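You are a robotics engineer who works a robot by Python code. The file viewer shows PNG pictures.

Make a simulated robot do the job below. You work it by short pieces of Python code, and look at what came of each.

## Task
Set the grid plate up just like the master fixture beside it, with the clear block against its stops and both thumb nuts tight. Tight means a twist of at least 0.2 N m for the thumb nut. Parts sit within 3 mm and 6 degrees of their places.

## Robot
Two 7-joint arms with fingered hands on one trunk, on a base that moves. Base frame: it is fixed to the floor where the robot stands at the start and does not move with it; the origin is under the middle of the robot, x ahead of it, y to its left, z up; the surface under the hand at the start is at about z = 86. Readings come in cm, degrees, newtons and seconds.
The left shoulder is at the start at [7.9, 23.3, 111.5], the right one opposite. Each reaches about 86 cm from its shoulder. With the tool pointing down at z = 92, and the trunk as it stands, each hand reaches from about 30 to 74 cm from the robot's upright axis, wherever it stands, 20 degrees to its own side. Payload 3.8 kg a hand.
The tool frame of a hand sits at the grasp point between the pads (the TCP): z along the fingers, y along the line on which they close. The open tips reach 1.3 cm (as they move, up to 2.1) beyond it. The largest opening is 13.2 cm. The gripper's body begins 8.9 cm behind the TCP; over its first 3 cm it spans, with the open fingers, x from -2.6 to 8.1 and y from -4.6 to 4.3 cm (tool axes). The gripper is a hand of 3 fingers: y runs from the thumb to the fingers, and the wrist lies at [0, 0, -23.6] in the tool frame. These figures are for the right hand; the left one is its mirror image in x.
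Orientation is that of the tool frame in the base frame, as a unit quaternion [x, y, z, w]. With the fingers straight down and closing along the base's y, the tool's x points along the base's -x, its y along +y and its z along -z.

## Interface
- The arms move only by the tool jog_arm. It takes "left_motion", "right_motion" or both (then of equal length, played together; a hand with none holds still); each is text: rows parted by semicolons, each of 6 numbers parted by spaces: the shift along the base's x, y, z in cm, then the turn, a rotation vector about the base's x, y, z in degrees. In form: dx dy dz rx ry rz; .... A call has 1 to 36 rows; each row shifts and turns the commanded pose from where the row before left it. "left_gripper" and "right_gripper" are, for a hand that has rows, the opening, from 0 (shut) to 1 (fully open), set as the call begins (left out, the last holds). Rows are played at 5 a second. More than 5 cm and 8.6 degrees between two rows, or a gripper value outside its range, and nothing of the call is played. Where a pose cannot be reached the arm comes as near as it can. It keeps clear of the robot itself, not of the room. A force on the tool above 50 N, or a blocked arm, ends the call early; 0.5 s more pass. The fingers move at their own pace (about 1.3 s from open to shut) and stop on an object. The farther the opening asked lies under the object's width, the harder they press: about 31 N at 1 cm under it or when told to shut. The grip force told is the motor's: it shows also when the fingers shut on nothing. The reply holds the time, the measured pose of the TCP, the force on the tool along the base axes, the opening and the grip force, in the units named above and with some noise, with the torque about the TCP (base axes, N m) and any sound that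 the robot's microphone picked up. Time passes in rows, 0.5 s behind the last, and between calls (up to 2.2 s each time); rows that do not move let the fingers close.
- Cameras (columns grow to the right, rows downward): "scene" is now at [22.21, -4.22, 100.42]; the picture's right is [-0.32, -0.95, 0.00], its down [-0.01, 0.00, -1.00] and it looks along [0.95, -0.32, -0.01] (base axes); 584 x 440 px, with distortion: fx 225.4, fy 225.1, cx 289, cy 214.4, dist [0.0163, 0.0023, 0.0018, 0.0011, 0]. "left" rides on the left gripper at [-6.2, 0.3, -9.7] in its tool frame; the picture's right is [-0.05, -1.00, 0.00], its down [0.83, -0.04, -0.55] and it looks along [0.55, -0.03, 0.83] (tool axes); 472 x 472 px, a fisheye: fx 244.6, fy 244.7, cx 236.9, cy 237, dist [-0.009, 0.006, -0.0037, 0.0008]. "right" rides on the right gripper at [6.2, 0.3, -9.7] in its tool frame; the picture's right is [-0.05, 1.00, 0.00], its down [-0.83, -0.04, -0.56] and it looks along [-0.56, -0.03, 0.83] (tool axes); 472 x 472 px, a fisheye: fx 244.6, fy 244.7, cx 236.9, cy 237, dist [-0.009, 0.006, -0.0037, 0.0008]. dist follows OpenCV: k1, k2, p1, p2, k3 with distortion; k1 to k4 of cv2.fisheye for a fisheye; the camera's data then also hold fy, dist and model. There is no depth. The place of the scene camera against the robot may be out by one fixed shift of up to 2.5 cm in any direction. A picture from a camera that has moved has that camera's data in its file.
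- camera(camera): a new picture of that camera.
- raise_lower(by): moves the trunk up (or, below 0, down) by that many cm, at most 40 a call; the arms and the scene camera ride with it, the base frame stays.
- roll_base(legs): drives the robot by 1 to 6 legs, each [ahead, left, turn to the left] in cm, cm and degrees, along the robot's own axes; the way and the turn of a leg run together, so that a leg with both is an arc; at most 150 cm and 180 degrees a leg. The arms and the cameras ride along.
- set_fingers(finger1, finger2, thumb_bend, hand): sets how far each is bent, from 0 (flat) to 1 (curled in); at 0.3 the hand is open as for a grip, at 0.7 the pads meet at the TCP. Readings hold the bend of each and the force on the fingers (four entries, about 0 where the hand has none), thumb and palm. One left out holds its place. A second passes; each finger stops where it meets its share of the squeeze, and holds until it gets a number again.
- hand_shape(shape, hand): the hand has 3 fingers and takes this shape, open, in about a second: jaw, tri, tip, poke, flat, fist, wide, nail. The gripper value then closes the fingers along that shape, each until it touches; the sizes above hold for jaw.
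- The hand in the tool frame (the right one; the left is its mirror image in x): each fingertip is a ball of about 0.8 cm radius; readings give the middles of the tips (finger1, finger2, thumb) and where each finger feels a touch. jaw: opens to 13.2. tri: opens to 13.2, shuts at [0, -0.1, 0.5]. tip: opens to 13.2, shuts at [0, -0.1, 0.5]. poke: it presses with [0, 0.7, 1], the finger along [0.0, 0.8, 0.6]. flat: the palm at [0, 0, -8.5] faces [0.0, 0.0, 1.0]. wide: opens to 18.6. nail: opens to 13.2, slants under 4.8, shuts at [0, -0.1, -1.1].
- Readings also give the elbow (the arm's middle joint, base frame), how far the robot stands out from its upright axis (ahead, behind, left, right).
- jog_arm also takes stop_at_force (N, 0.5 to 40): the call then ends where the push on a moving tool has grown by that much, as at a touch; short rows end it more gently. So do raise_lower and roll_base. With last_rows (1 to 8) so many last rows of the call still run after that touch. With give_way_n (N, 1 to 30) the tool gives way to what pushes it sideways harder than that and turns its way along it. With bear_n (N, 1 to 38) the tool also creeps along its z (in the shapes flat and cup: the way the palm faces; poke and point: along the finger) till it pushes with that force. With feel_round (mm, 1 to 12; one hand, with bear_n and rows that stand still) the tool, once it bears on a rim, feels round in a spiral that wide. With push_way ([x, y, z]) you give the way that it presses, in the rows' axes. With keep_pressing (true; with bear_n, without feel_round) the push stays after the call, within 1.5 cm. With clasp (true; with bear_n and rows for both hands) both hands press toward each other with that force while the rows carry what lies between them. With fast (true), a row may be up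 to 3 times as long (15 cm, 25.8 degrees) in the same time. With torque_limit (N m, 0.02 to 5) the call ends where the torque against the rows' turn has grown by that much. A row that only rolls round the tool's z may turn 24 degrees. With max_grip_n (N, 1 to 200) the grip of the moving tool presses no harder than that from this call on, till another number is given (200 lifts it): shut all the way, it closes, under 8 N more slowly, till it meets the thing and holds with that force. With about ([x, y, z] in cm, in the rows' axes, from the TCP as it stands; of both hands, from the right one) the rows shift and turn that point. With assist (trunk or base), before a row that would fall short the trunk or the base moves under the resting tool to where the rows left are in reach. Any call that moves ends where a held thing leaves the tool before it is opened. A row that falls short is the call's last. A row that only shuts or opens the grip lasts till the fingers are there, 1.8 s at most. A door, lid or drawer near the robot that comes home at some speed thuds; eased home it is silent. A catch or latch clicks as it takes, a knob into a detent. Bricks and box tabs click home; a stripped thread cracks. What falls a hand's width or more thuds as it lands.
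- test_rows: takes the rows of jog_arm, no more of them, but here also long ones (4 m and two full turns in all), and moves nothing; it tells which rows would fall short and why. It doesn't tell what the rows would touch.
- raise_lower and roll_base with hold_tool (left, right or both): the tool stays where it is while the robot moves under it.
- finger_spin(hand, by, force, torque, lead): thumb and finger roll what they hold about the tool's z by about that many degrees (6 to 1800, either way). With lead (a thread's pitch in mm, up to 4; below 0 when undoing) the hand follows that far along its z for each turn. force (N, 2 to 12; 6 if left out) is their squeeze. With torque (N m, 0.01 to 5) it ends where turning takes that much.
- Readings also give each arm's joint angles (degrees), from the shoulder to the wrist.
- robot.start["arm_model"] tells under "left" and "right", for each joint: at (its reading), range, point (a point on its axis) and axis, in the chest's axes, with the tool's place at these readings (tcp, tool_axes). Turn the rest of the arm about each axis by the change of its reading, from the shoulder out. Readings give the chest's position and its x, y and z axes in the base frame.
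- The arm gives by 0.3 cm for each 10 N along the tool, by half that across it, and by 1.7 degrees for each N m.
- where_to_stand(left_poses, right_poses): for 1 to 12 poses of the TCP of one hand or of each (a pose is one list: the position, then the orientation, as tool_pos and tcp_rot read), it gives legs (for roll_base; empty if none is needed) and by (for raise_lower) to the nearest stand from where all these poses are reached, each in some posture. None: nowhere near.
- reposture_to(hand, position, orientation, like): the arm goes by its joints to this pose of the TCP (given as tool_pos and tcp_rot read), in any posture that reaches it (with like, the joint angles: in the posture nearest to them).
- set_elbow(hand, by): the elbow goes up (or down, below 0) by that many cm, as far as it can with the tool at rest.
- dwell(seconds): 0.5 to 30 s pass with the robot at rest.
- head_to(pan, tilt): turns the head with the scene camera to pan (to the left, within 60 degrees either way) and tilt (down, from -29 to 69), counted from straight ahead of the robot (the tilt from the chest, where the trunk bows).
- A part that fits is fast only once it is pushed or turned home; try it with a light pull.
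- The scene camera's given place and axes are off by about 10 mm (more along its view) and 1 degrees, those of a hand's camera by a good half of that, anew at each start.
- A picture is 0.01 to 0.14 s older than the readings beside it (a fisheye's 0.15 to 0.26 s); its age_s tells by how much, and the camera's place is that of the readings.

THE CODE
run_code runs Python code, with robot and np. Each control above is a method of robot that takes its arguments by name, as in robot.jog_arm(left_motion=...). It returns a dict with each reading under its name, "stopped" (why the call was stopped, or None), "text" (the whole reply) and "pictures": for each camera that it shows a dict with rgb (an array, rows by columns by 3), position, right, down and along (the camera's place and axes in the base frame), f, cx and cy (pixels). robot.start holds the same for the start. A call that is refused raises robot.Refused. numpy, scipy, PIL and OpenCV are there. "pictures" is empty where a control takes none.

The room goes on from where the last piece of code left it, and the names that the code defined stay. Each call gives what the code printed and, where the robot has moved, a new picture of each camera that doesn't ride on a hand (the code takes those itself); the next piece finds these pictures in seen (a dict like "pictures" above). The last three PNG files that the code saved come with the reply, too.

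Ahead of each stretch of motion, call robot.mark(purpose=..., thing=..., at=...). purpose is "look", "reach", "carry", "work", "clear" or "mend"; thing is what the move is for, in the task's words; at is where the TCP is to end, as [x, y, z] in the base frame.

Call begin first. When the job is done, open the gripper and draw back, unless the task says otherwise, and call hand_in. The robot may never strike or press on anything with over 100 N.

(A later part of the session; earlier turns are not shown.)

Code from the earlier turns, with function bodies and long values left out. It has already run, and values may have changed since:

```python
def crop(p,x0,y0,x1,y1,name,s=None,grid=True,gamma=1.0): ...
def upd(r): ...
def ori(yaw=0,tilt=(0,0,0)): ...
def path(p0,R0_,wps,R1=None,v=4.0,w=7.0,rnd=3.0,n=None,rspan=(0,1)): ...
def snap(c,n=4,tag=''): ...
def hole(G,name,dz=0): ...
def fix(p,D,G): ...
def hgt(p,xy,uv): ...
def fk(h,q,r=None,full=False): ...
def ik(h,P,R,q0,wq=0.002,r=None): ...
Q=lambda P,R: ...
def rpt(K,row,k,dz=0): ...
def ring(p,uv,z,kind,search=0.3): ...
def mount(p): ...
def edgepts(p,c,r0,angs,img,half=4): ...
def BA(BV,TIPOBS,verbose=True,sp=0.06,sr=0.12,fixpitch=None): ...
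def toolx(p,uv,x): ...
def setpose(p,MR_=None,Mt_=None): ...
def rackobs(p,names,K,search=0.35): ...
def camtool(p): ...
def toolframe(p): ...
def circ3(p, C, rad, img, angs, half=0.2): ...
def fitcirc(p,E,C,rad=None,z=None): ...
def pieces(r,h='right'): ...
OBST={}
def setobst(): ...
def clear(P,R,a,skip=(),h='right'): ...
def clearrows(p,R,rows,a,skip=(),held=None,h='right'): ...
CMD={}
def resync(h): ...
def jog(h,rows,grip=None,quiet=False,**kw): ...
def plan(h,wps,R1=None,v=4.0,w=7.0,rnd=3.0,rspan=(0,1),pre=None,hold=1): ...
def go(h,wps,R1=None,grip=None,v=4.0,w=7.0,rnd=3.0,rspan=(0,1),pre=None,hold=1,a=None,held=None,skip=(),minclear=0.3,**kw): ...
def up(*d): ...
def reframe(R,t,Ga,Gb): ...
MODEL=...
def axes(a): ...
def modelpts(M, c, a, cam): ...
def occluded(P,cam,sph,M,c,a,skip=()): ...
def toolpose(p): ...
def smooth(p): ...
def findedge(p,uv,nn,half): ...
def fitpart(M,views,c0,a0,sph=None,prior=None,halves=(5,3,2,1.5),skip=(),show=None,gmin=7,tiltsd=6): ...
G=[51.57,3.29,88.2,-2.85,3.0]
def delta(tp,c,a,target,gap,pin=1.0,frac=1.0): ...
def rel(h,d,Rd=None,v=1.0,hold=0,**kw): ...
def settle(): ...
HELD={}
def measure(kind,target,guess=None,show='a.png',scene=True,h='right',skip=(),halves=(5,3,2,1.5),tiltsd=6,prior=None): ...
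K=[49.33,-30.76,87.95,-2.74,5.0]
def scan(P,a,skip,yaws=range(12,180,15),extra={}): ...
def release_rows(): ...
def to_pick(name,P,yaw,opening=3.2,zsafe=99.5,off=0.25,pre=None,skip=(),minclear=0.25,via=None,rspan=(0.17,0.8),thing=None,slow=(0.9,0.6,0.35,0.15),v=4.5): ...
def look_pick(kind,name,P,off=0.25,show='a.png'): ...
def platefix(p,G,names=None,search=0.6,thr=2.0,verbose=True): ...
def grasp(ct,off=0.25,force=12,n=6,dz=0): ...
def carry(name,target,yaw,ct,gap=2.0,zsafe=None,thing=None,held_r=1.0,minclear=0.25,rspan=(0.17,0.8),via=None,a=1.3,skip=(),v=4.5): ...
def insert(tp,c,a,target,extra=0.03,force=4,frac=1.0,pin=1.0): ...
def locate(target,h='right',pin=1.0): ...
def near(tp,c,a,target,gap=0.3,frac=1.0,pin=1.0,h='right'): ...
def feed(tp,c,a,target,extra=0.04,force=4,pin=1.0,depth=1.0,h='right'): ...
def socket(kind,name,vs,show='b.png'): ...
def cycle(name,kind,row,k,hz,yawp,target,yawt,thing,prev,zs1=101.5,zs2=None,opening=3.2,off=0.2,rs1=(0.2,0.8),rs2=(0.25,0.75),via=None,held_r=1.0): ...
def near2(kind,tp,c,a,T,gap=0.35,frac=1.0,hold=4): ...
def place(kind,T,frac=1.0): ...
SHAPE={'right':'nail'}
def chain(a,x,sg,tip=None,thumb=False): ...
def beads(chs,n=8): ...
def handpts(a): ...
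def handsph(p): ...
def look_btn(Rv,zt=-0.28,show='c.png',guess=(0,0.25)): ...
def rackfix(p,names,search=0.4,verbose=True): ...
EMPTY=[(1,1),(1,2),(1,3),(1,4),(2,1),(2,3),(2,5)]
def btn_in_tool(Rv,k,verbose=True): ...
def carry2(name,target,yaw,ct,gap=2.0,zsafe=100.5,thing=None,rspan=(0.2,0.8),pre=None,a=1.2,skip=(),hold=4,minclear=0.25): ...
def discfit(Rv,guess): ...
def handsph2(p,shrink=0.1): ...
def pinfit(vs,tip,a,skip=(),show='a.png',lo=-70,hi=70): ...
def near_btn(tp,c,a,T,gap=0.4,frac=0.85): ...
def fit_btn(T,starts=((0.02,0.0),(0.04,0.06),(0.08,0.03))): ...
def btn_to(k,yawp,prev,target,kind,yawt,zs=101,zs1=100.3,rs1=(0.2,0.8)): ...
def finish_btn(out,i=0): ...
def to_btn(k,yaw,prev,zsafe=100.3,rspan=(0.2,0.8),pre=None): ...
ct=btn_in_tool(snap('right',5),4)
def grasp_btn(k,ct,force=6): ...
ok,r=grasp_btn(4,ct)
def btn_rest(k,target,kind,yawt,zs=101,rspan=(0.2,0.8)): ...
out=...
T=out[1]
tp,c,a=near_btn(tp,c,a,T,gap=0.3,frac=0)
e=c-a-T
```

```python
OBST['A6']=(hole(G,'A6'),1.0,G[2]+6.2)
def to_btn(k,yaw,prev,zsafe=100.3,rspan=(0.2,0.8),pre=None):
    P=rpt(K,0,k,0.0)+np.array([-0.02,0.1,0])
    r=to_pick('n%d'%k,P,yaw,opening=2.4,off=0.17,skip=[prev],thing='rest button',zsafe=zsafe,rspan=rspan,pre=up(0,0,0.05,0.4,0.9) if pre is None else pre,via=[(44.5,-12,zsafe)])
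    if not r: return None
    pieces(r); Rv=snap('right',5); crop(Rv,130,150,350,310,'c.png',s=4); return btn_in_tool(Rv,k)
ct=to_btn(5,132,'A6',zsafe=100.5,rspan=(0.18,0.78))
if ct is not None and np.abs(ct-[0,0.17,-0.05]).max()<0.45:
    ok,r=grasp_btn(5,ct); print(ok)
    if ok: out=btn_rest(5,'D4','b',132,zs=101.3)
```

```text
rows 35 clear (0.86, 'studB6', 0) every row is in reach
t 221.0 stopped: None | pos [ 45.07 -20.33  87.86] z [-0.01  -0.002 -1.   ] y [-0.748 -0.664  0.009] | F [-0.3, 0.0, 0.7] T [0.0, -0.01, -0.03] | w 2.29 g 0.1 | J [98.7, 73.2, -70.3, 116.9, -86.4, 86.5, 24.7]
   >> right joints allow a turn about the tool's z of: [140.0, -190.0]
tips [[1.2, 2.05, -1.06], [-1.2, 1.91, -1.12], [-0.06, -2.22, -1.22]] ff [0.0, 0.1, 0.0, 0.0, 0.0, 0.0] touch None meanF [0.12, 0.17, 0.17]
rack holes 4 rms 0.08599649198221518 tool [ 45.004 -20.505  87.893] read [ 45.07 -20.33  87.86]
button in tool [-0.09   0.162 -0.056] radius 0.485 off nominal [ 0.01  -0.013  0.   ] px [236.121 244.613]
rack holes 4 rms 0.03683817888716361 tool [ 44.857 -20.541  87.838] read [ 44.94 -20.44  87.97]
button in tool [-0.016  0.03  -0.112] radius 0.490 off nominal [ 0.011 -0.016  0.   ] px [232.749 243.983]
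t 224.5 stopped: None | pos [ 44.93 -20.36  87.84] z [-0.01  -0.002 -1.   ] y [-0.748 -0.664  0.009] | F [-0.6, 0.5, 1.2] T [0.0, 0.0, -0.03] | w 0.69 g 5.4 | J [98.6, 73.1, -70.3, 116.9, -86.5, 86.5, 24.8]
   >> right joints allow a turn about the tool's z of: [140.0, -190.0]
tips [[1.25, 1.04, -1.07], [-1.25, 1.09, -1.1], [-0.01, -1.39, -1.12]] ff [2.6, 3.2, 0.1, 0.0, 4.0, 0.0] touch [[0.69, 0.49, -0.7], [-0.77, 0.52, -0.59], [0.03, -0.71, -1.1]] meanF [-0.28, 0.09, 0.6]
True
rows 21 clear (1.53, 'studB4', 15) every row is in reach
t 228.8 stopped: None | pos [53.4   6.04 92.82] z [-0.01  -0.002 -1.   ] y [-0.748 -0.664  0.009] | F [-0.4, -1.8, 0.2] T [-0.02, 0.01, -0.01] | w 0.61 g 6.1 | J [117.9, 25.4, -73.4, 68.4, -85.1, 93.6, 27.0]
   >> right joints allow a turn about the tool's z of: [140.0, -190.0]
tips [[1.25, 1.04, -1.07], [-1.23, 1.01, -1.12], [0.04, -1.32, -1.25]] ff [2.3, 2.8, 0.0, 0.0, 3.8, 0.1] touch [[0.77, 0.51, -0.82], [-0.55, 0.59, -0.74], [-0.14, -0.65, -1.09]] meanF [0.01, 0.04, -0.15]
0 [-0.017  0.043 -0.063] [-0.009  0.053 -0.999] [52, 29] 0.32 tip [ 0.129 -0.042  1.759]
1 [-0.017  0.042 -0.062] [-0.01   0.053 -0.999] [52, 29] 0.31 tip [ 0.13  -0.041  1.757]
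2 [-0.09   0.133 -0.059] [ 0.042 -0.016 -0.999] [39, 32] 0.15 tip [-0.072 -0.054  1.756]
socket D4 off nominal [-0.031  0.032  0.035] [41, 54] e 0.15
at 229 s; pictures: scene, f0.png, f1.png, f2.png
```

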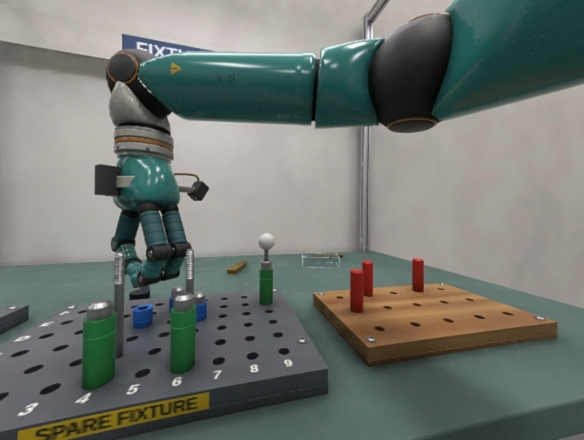

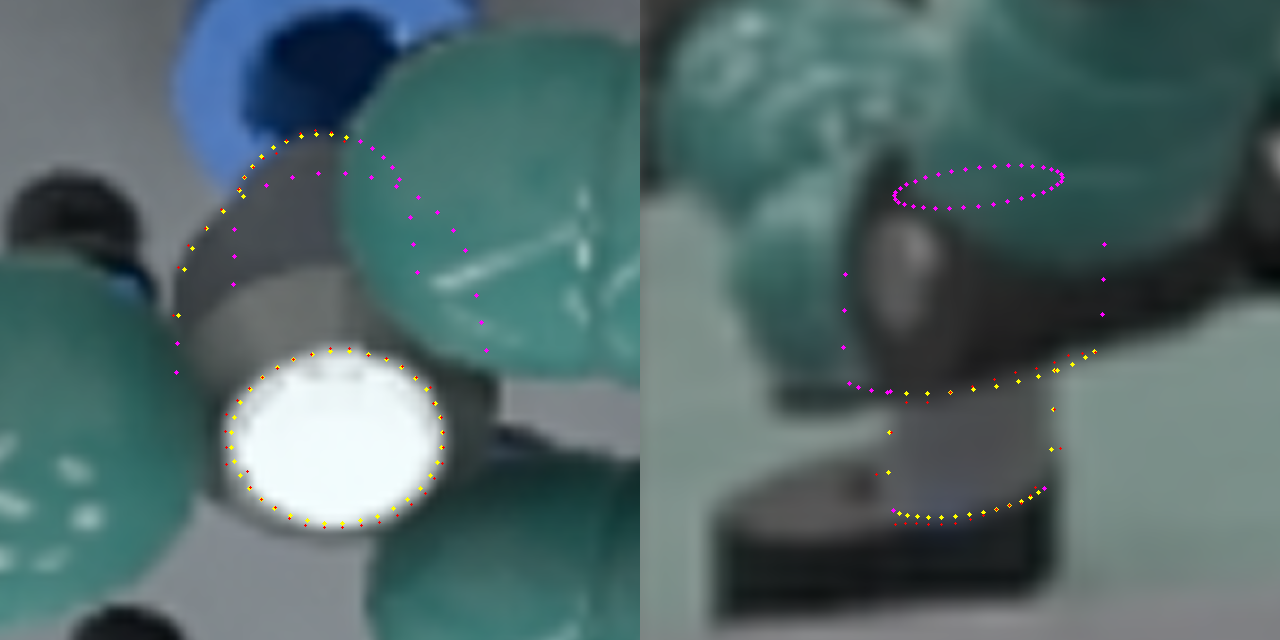

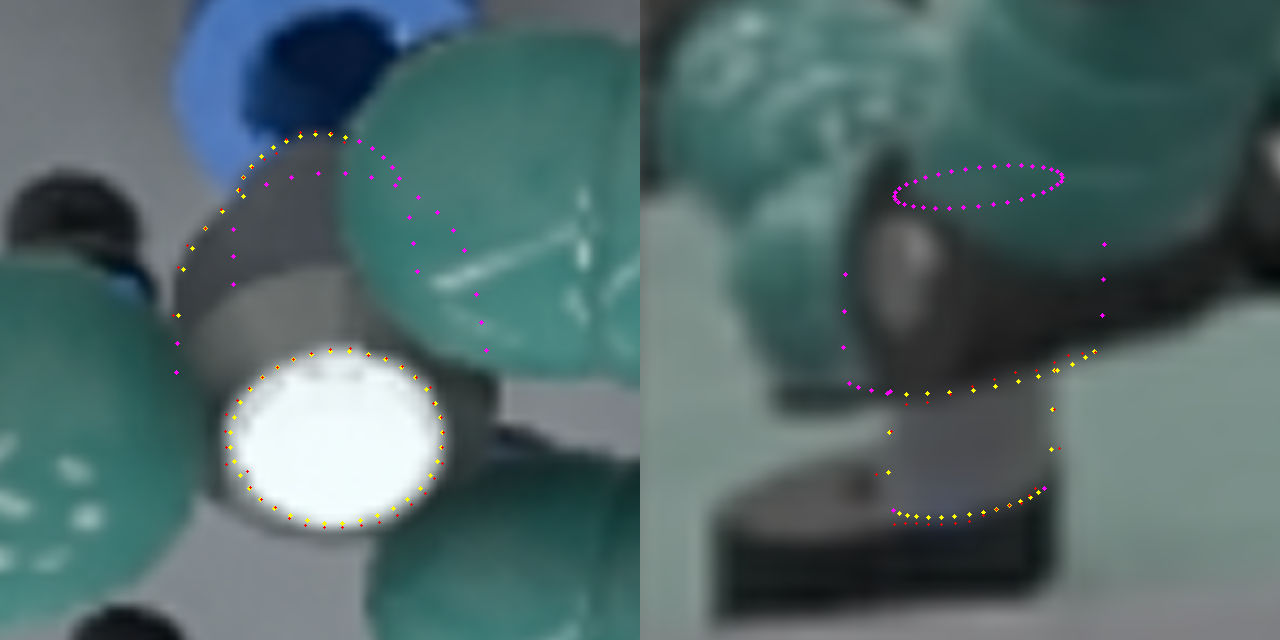

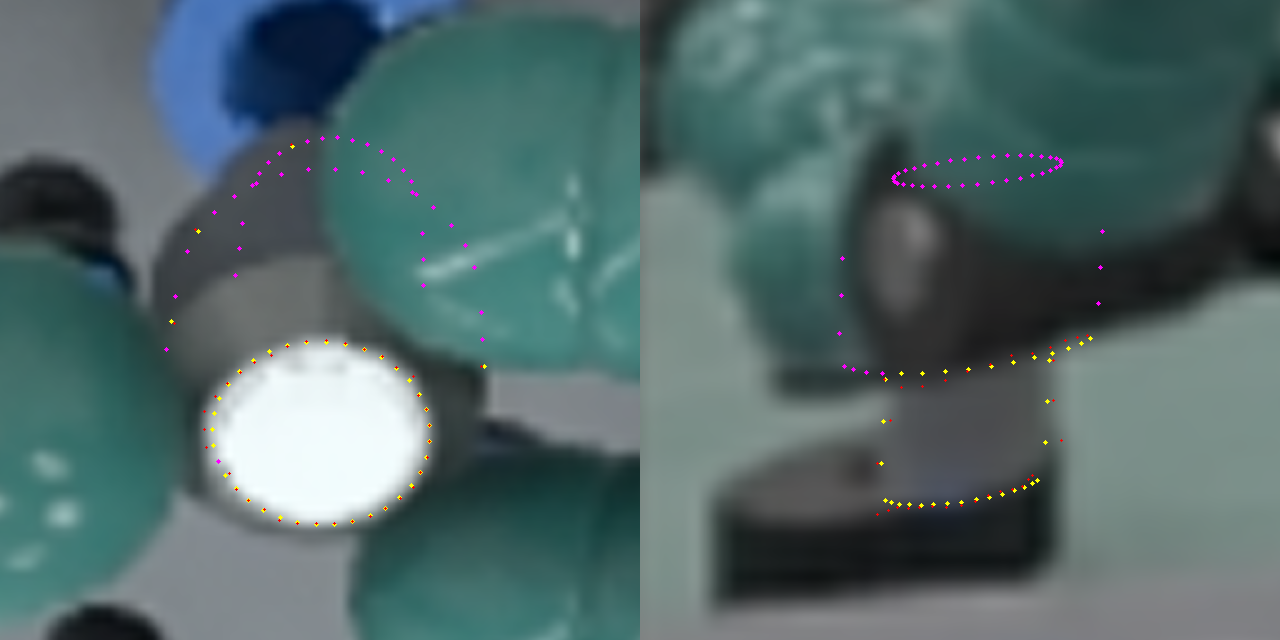

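```python
print(finish_btn(out,0))
```

```text
clear (1.32, 'studB4', 3)
tips [[1.25, 1.04, -1.07], [-1.23, 1.01, -1.12], [0.04, -1.32, -1.25]] ff [2.4, 2.8, 0.0, 0.1, 3.8, 0.0] touch [[0.71, 0.51, -0.77], [-0.6, 0.6, -0.69], [-0.09, -0.75, -1.07]] meanF [-0.05, 0.24, -0.16]
holes 29 tool [53.145  6.222 91.607] tilt [-0.379 -0.525] PIN TIP - target [-0.077 -0.028  0.472]
t 232.9 stopped: None | pos [52.94  6.19 90.16] z [-0.039 -0.02  -0.999] y [-0.746 -0.665  0.042] | F [1.3, -0.2, -0.3] T [0.03, 0.04, 0.02] | w 0.61 g 5.7 | J [115.9, 23.8, -74.6, 66.6, -85.4, 93.0, 26.1]
   >> right joints allow a turn about the tool's z of: [150.0, -190.0]
tips [[1.25, 1.04, -1.07], [-1.23, 1.01, -1.12], [0.04, -1.32, -1.25]] ff [2.6, 3.1, 0.0, 0.0, 3.9, 0.1] touch [[0.74, 0.48, -0.67], [-0.64, 0.53, -0.74], [-0.11, -0.7, -1.11]] meanF [0.02, -0.3, -0.61]
sank 1.46 of 1.47
holes 30 tool [53.094  6.194 90.234] tilt [-0.375 -0.507] PIN TIP - target [-0.128 -0.056 -0.9  ]
True
at 233 s; pictures: scene, a.png
```

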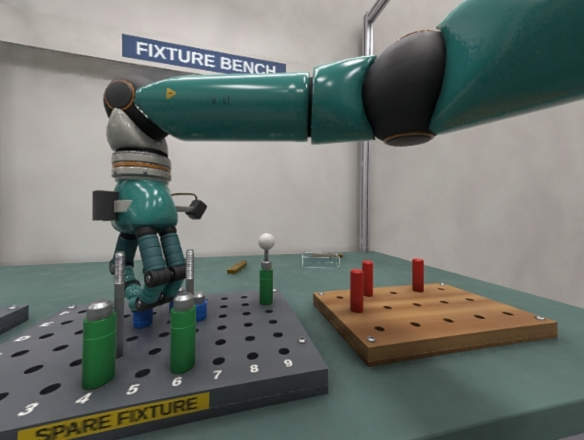

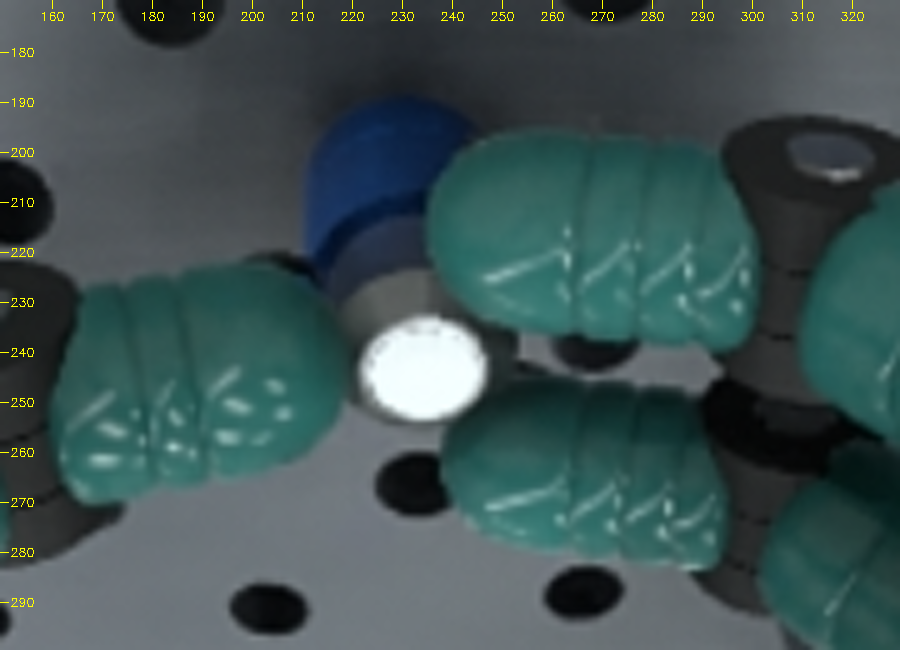

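```python
OBST['D4']=(hole(G,'D4'),1.0,G[2]+3.2)
p,R=CMD['right']; P=rpt(K,1,5,4.8); Rg=ori(127); T=P-0.22*Rg.as_matrix()[:,1]+[0,0.1,0]
robot.mark(purpose="reach", thing="red stop", at=list(map(float,T)))
r=go('right',[(p[0],p[1],100.3),(T[0]+1,T[1]+4,100.3),(T[0],T[1],98.5)],Rg,grip=2.4/13.2,pre=up(-0.06,0,0.05,0.4,0.9),a=2.0,skip=['D4'],v=4.5,hold=0,rspan=(0.3,1))
if r:
    r=upd(robot.hand_shape(shape='jaw',hand='right')); SHAPE['right']='jaw'
    p,R=CMD['right']; rows=np.r_[path(p,R,[T],v=1.1),np.zeros((4,6))]; print(clearrows(p,R,rows,5,['r5']),clearrows(p,R,rows,2.3,['r5']))
    r=jog('right',rows,grip=3.0/13.2); pieces(r)
    MODEL['r']=dict(seg=[(0.48,-0.93,0),(0.9,0,5.8)],circ=[(0.72,6.0,'top'),(0.9,0,'bot'),(0.47,-0.97,'bot')],H=6.0)
    MODEL['r0']=dict(seg=MODEL['r']['seg'][1:],circ=MODEL['r']['circ'][:2]); MODEL['rn']=dict(seg=[(0.48,-0.85,0)]+MODEL['r']['seg'][1:],circ=MODEL['r']['circ'][:2])
    ct,Rv=look_pick('r','r5',rpt(K,1,5))
```

```text
clearance (1.33, 'studB4', 0) rows 15
t 237.2 stopped: None | pos [ 49.75 -20.65  98.63] z [-0.009  0.004 -1.   ] y [-0.798 -0.602  0.004] | F [0.1, 0.4, -0.7] T [0.0, 0.05, 0.0] | w 2.28 g 0.0 | J [109.9, 70.6, -65.8, 102.2, -77.3, 98.5, 21.2]
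   >> right joints allow a turn about the tool's z of: [150.0, -190.0]
(5.93, 'E9', 5) (4.73, 'r4', 5)
t 240.7 stopped: None | pos [ 50.03 -20.68  92.8 ] z [-0.012  0.004 -1.   ] y [-0.798 -0.602  0.007] | F [-0.6, -0.5, 1.0] T [0.02, -0.01, -0.02] | w 3.04 g 0.1 | J [105.1, 70.2, -69.2, 104.2, -81.7, 92.1, 21.3]
   >> right joints allow a turn about the tool's z of: [150.0, -190.0]
tips [[1.21, 2.22, 0.47], [-1.19, 2.25, 0.43], [0.02, -2.38, 0.39]] ff [0.0, 0.0, 0.1, 0.0, 0.0, 0.0] touch None meanF [0.14, -0.25, 0.17]
in tool [-0.257  0.083  5.393] n [95] e 0.21 sd [0.008 0.011 0.032] c-P [-0.061  0.266 -0.539]
at 241 s; pictures: scene, a.png
```

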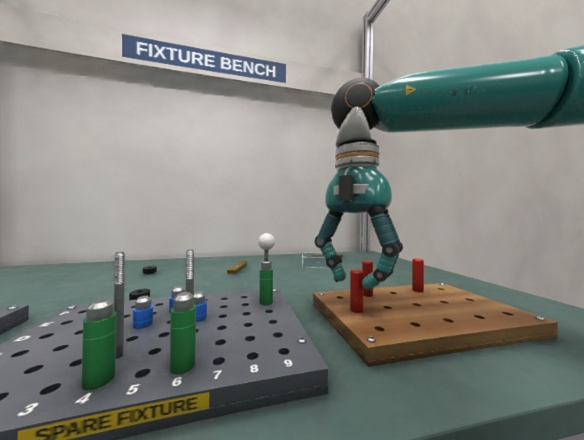

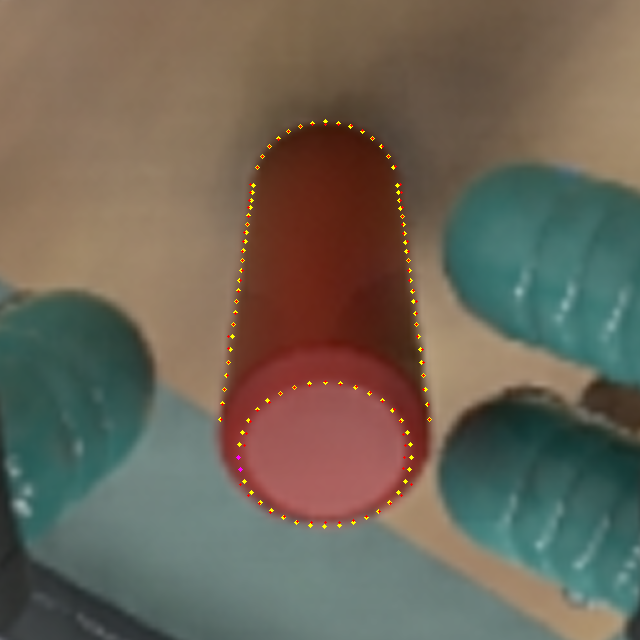

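```python
rackfix(Rv,EMPTY); tp,tR=toolpose(Rv); P=rpt(K,1,5)
Sv=snap('scene',5); platefix(Sv,G)
print('red top by scene',hgt(Sv,P,(357.3,271.8)),hgt(Sv,P,(351,290)),hgt(Sv,P,(363.2,290)))
for rad,H in((0.85,6.0),(0.85,5.9),(0.85,5.8),(0.87,5.9),(0.83,5.9)):
    M=dict(seg=[(rad,0,H-0.18)],circ=[(rad-0.18,H,'top'),(rad,0,'bot'),(rad,H-0.18,'bot')])
    c,a,sd,n,e=fitpart(M,[Rv],P,np.array([0,0,1.]),handsph(Rv),show='a.png',skip=['r5'],tiltsd=2,halves=(4,2,1.5)); print(rad,H,c-P,a,'%.3f'%e,tR.inv().apply(c-tp))
crop(Sv,335,255,385,320,'b.png')
```

```text
rack holes 7 rms 0.08173112755302986 tool [ 49.973 -20.751  92.819] read [ 50.03 -20.68  92.8 ]
scene holes 25 rms 0.09
red top by scene (np.float64(5.17), -0.0) (np.float64(2.55), 0.83) (np.float64(2.73), -0.8)
0.85 6.0 [ 0.098 -0.119  0.417] [ 0.003 -0.005  1.   ] 0.194 [0.11  0.106 4.452]
0.85 5.9 [ 0.047 -0.037  0.133] [ 0.017 -0.028  0.999] 0.208 [0.017 0.095 4.737]
0.85 5.8 [ 0.064 -0.061  0.222] [ 0.014 -0.024  1.   ] 0.203 [0.046 0.097 4.648]
0.87 5.9 [-0.011  0.043 -0.085] [ 0.013 -0.021  1.   ] 0.200 [-0.08   0.091  4.956]
0.83 5.9 [ 0.101 -0.115  0.343] [ 0.022 -0.035  0.999] 0.207 [0.11  0.1   4.526]
at 241 s; pictures: a.png, b.png
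```

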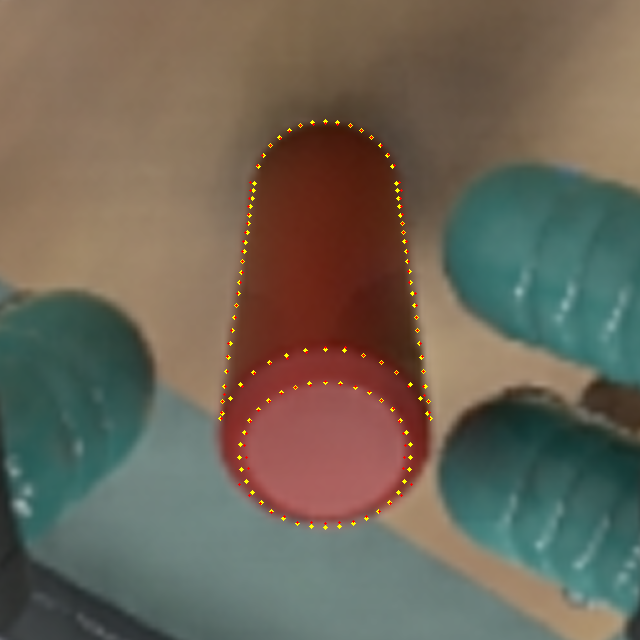

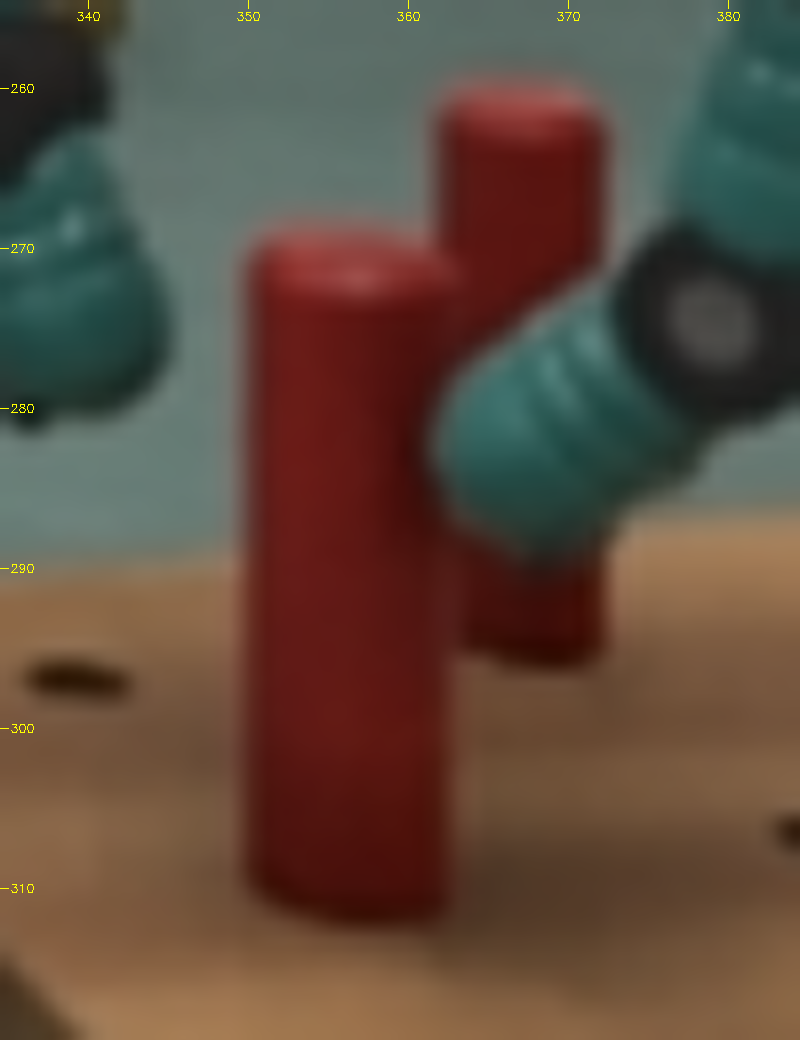

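```python
cam=Rv['tc']; best=[]
for rad in(0.85,0.875,0.9):
  for H in(5.5,5.6,5.7,5.8,5.9):
    M=dict(seg=[(rad,0,H-0.18)],circ=[(rad-0.17,H,'top'),(rad,0,'bot'),(rad,H-0.18,'bot')])
    c,a,sd,n,e=fitpart(M,[Rv],P,np.array([0,0,1.]),handsph(Rv),skip=['r5'],tiltsd=2,halves=(4,2,1.5)); print(rad,H,c-P,a[:2],'%.3f'%e)
print('nominal in tool',tR.inv().apply(P-tp))
```

```text
0.85 5.5 [ 0.11  -0.133  0.474] [ 0.004 -0.007] 0.171
0.85 5.6 [ 0.092 -0.108  0.382] [ 0.007 -0.012] 0.193
0.85 5.7 [ 0.075 -0.079  0.279] [ 0.01  -0.017] 0.209
0.85 5.8 [ 0.061 -0.057  0.203] [ 0.013 -0.022] 0.203
0.85 5.9 [ 0.043 -0.033  0.112] [ 0.016 -0.026] 0.204
0.875 5.5 [ 0.042 -0.036  0.213] [-0.003  0.002] 0.185
0.875 5.6 [ 0.024 -0.011  0.122] [ 0.001 -0.004] 0.193
0.875 5.7 [0.007 0.016 0.023] [ 0.004 -0.008] 0.195
0.875 5.8 [-0.01   0.042 -0.07 ] [ 0.007 -0.013] 0.202
0.875 5.9 [-0.028  0.068 -0.163] [ 0.011 -0.018] 0.206
0.9 5.5 [-0.028  0.06  -0.048] [-0.009  0.011] 0.192
0.9 5.6 [-0.044  0.087 -0.143] [-0.005  0.006] 0.196
0.9 5.7 [-0.062  0.115 -0.238] [-0.002  0.   ] 0.183
0.9 5.8 [-0.082  0.141 -0.338] [ 0.002 -0.004] 0.197
0.9 5.9 [-0.099  0.167 -0.431] [ 0.005 -0.009] 0.205
nominal in tool [-0.04   0.109  4.871]
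at 241 s; pictures: none, as the robot has not moved
```

```python
MODEL['r']=dict(seg=[(0.48,-0.93,0),(0.882,0,5.47)],circ=[(0.71,5.65,'top'),(0.882,0,'bot'),(0.882,5.47,'bot'),(0.47,-0.97,'bot')],H=5.65)
MODEL['r0']=dict(seg=MODEL['r']['seg'][1:],circ=MODEL['r']['circ'][:3]); MODEL['rn']=dict(seg=[(0.48,-0.85,0)]+MODEL['r']['seg'][1:],circ=MODEL['r']['circ'][:3])
def place(kind,T,frac=1.0):
    tp,c,a=measure(kind,T,show='b.png')
    e=c-a-T
    if np.hypot(*e[:2])>0.8 or np.degrees(np.hypot(*a[:2]))>7: print('CHECK'); return False
    tp,c,a=near2(kind,tp,c,a,T,0.4,frac)
    e=c-a-T
    if 0.2<np.hypot(*e[:2])<0.5 and e[2]>0.08:
        tp,c,a=near2(kind,tp,c,a,T,0.3,0,hold=3); e=c-a-T
    if np.hypot(*e[:2])>0.2 or e[2]<0.08: print('CHECK2'); return False
    ok=feed(tp,c,a,T,force=3); locate(T); return ok
ct=np.array([-0.04,0.11,4.87])
if grasp(ct,off=0.22,force=12,n=7):
    HELD['t']=(np.array([0.02,0.2,4.85]),np.array([0,0.0,-1]))
    r=carry('r5',hole(G,'F4'),127,HELD['t'][0],thing='red stop to F4',zsafe=105.3,held_r=0.9,rspan=(0,1)); EMPTY.append((1,5))
    if r: ok=place('r',hole(G,'F4')); print(ok)
```

```text
t 242.7 stopped: None | pos [ 49.99 -20.54  92.6 ] z [-0.01   0.003 -1.   ] y [-0.798 -0.602  0.006] | F [-0.4, -0.3, -0.9] T [0.0, 0.03, 0.01] | w 0.79 g 10.5 | J [105.0, 70.0, -69.3, 104.3, -81.8, 91.9, 21.6]
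   >> right joints allow a turn about the tool's z of: [150.0, -190.0]
tips [[1.14, 1.05, 0.45], [-1.26, 1.06, 0.45], [0.08, -1.27, 0.42]] ff [5.0, 3.9, 0.1, 0.1, 8.0, 0.1] touch [[0.7, 0.84, 0.55], [-0.72, 0.68, 0.46], [0.06, -0.72, 0.4]] meanF [0.02, -0.04, 0.27]
rows 19 clear (0.71, 'E9/part', 9) every row is in reach
t 246.6 stopped: None | pos [59.48  5.92 96.1 ] z [-0.006  0.001 -1.   ] y [-0.798 -0.602  0.004] | F [-0.1, 0.5, -0.4] T [0.0, -0.01, -0.05] | w 0.79 g 12.6 | J [124.1, 18.1, -76.2, 42.7, -82.0, 95.5, 14.7]
   >> right joints allow a turn about the tool's z of: [160.0, -180.0]
tips [[1.14, 1.05, 0.45], [-1.22, 1.02, 0.47], [0.08, -1.27, 0.42]] ff [6.4, 5.3, 0.1, 0.0, 10.5, 0.1] touch [[0.74, 0.78, 0.53], [-0.7, 0.67, 0.5], [-0.06, -0.75, 0.46]] meanF [0.37, -0.15, -0.65]
holes 27 tool [59.452  5.908 96.093] read-tool [0.028 0.012 0.007] | in tool [-0.02   0.013  4.69 ] [ 0.01   0.033 -0.999] | n [75, 59] e 0.32 sd [0.007 0.009 0.013 0.002 0.002]
axis tilt deg [-0.882 -1.599] PIN TIP - target [0.214 0.031 2.204]
tips [[1.14, 1.05, 0.45], [-1.22, 1.02, 0.47], [0.08, -1.27, 0.42]] ff [6.8, 5.0, 0.0, 0.0, 10.8, 0.0] touch [[0.74, 0.7, 0.52], [-0.73, 0.64, 0.5], [0.01, -0.66, 0.39]] meanF [0.12, -0.26, -0.27]
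holes 29 tool [59.222  6.089 94.197] read-tool [-0.062 -0.059  0.093] | in tool [0.015 0.026 4.638] [ 0.01   0.031 -0.999] | n [75, 38] e 0.33 sd [0.008 0.01  0.018 0.002 0.002]
axis tilt deg [ 0.224 -0.008] PIN TIP - target [-0.11   0.027  0.363]
t 250.7 stopped: None | pos [59.5   5.99 92.91] z [-0.022 -0.027 -0.999] y [-0.797 -0.603  0.034] | F [0.4, 0.0, 1.3] T [-0.01, 0.02, -0.01] | w 0.82 g 11.9 | J [121.9, 15.7, -77.6, 40.5, -83.0, 94.5, 13.8]
   >> right joints allow a turn about the tool's z of: [160.0, -180.0]
tips [[1.14, 1.05, 0.45], [-1.22, 1.02, 0.47], [0.08, -1.27, 0.42]] ff [7.1, 5.1, 0.0, 0.0, 10.8, 0.1] touch [[0.7, 0.68, 0.49], [-0.71, 0.74, 0.55], [0.07, -0.68, 0.43]] meanF [0.01, -0.09, 0.6]
sank 1.38 of 1.36
holes 27 tool [59.348  6.076 92.868] tilt [ 0.224 -0.012] PIN TIP - target [ 0.016  0.014 -0.967]
True
at 251 s; pictures: scene, b.png, a.png
```

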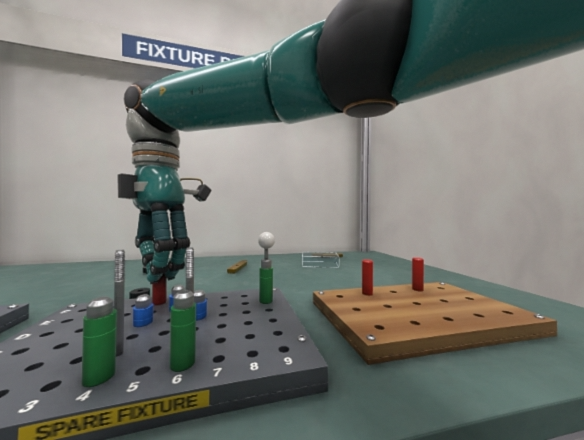

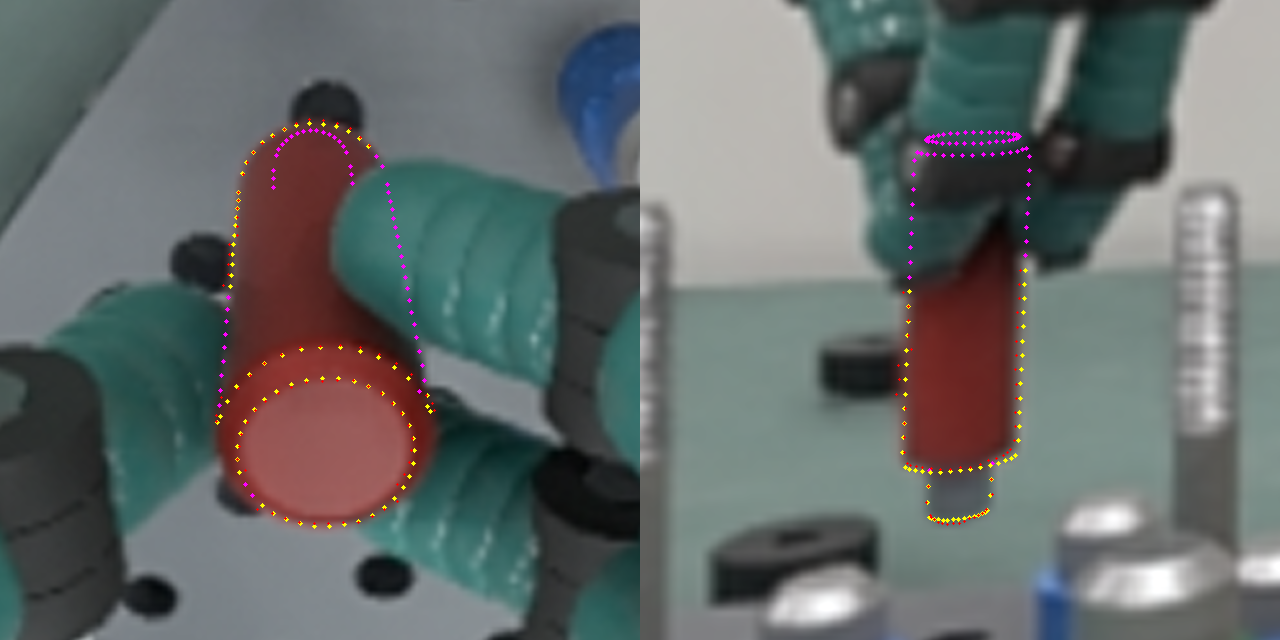

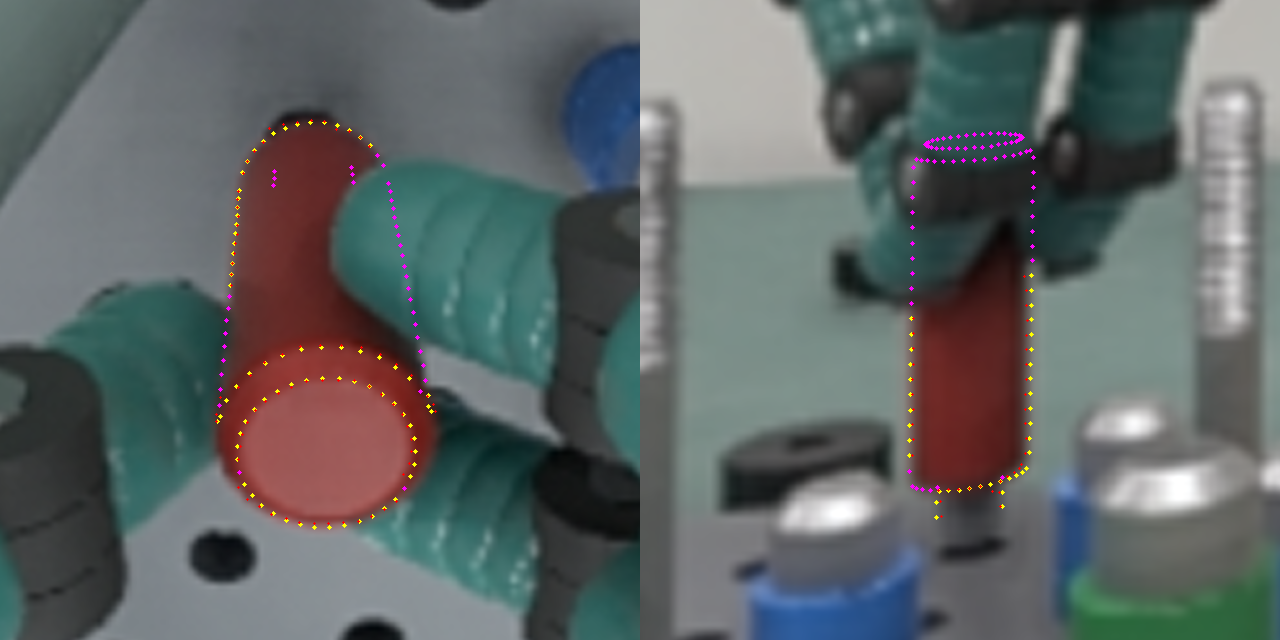

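```python
OBST['F4']=(hole(G,'F4'),0.9,G[2]+5.65)
def cycle(name,kind,row,k,hz,yawp,target,yawt,thing,prev,zs1=101.5,zs2=None,opening=3.0,off=0.22,rs1=(0.2,0.8),rs2=(0.25,0.75),via=None,held_r=0.9):
    r=to_pick(name,rpt(K,row,k,hz)+[-0.03,0.08,0],yawp,opening=opening,off=off,skip=[prev],thing=thing,zsafe=zs1,rspan=rs1,pre=up(0.0,0,0.05,0.4,0.9))
    if not r or r['stopped']: return False
    ct,Rv=look_pick(kind,name,rpt(K,row,k),show='c.png')
    rackfix(Rv,EMPTY); tp,tR=toolpose(Rv); cn=tR.inv().apply(rpt(K,row,k)-tp); print('nominal',cn); ct=(ct+cn)/2
    if np.hypot(ct[0],ct[1]-off)>0.45 or abs(ct[2]-hz)>0.4: print('CHECK pick'); HELD['ct']=ct; return False
    if not grasp(ct,off=off,n=7): return False
    HELD['t']=(np.array([0.0,0.08,ct[2]-0.1]),np.array([0,0.02,-1]))
    r=carry(name,hole(G,target),yawt,HELD['t'][0],thing=thing+' to '+target,zsafe=zs2 or 99.6+1+hz,rspan=rs2,via=via,held_r=held_r); EMPTY.append((row,k))
    if not r or r['stopped']: return False
    ok=place(kind,hole(G,target))
    if ok: OBST[target]=(hole(G,target),0.9,G[2]+MODEL[kind]['H'])
    return ok
print(cycle('r4','r',2,4,4.8,127,'E3',129,'red stop','F4',zs2=105.6))
```

```text
rows 24 clear (0.77, 'E5', 0) every row is in reach
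t 256.5 stopped: None | pos [ 54.89 -25.82  92.48] z [-0.005 -0.002 -1.   ] y [-0.798 -0.602  0.005] | F [0.5, 1.2, -0.1] T [-0.02, 0.03, 0.0] | w 2.97 g 0.1 | J [108.0, 71.4, -75.1, 91.8, -81.0, 90.2, 7.8]
   >> right joints allow a turn about the tool's z of: [160.0, -180.0]
in tool [-0.136  0.236  4.585] n [105] e 0.18 sd [0.008 0.01  0.026] c-P [ 0.032  0.143 -0.054]
rack holes 9 rms 0.4977917237574714 tool [ 54.867 -25.923  92.536] read [ 54.89 -25.82  92.48]
nominal [-0.113  0.261  4.588]
t 258.2 stopped: None | pos [ 54.76 -25.77  92.48] z [-0.005 -0.002 -1.   ] y [-0.798 -0.602  0.005] | F [-0.6, -0.5, -1.0] T [-0.04, 0.0, 0.01] | w 0.92 g 8.6 | J [107.9, 71.6, -75.1, 92.4, -81.0, 90.2, 8.2]
   >> right joints allow a turn about the tool's z of: [160.0, -180.0]
tips [[1.16, 1.18, 0.52], [-1.24, 1.18, 0.44], [0.03, -1.26, 0.37]] ff [4.7, 3.4, 0.0, 0.0, 7.3, 0.0] touch [[0.7, 0.78, 0.5], [-0.59, 0.75, 0.43], [0.02, -0.54, 0.39]] meanF [0.12, -0.37, 0.14]
rows 21 clear (1.36, 'E9/part', 10) every row is in reach
t 262.5 stopped: None | pos [56.37  8.96 95.56] z [-0.009  0.004 -1.   ] y [-0.781 -0.625  0.004] | F [-0.4, -1.1, -0.6] T [0.0, -0.02, 0.0] | w 0.91 g 8.7 | J [124.0, 17.0, -76.0, 48.8, -81.4, 94.6, 20.2]
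   >> right joints allow a turn about the tool's z of: [150.0, -190.0]
tips [[1.16, 1.18, 0.52], [-1.16, 1.12, 0.5], [0.03, -1.26, 0.37]] ff [4.6, 3.6, 0.0, 0.0, 7.3, 0.0] touch [[0.65, 0.78, 0.56], [-0.68, 0.75, 0.56], [0.06, -0.68, 0.36]] meanF [0.12, 0.14, -0.8]
holes 29 tool [56.396  8.969 95.633] read-tool [-0.026 -0.009 -0.073] | in tool [-0.046  0.007  4.609] [ 0.002  0.038 -0.999] | n [78, 30] e 0.21 sd [0.008 0.009 0.014 0.002 0.002]
axis tilt deg [-1.077 -1.562] PIN TIP - target [-0.027 -0.022  1.826]
tips [[1.16, 1.18, 0.52], [-1.16, 1.12, 0.5], [0.03, -1.26, 0.37]] ff [4.6, 3.8, 0.0, 0.0, 7.4, 0.0] touch [[0.7, 0.84, 0.52], [-0.64, 0.84, 0.61], [0.01, -0.69, 0.41]] meanF [0.21, 0.18, -0.75]
holes 26 tool [56.608  9.164 94.181] read-tool [ 0.202 -0.044 -0.111] | in tool [-0.044  0.014  4.53 ] [ 0.01   0.037 -0.999] | n [76, 16] e 0.24 sd [0.008 0.01  0.021 0.002 0.002]
axis tilt deg [ 0.296 -0.244] PIN TIP - target [0.075 0.016 0.455]
t 266.2 stopped: None | pos [56.61  9.05 92.73] z [-0.026 -0.023 -0.999] y [-0.776 -0.63   0.035] | F [0.1, 0.9, 0.2] T [0.0, 0.01, -0.03] | w 0.88 g 8.8 | J [122.3, 14.0, -77.5, 45.0, -82.2, 94.1, 18.1]
   >> right joints allow a turn about the tool's z of: [150.0, -190.0]
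tips [[1.16, 1.18, 0.52], [-1.16, 1.12, 0.5], [0.03, -1.26, 0.37]] ff [4.6, 3.7, 0.0, 0.1, 7.3, 0.1] touch [[0.69, 0.93, 0.52], [-0.73, 0.85, 0.49], [0.04, -0.75, 0.34]] meanF [0.09, 0.19, -0.27]
sank 1.34 of 1.45
holes 25 tool [56.51   9.165 92.787] tilt [ 0.285 -0.29 ] PIN TIP - target [-0.023  0.021 -0.94 ]
True
at 266 s; pictures: scene, c.png, b.png, a.png
```

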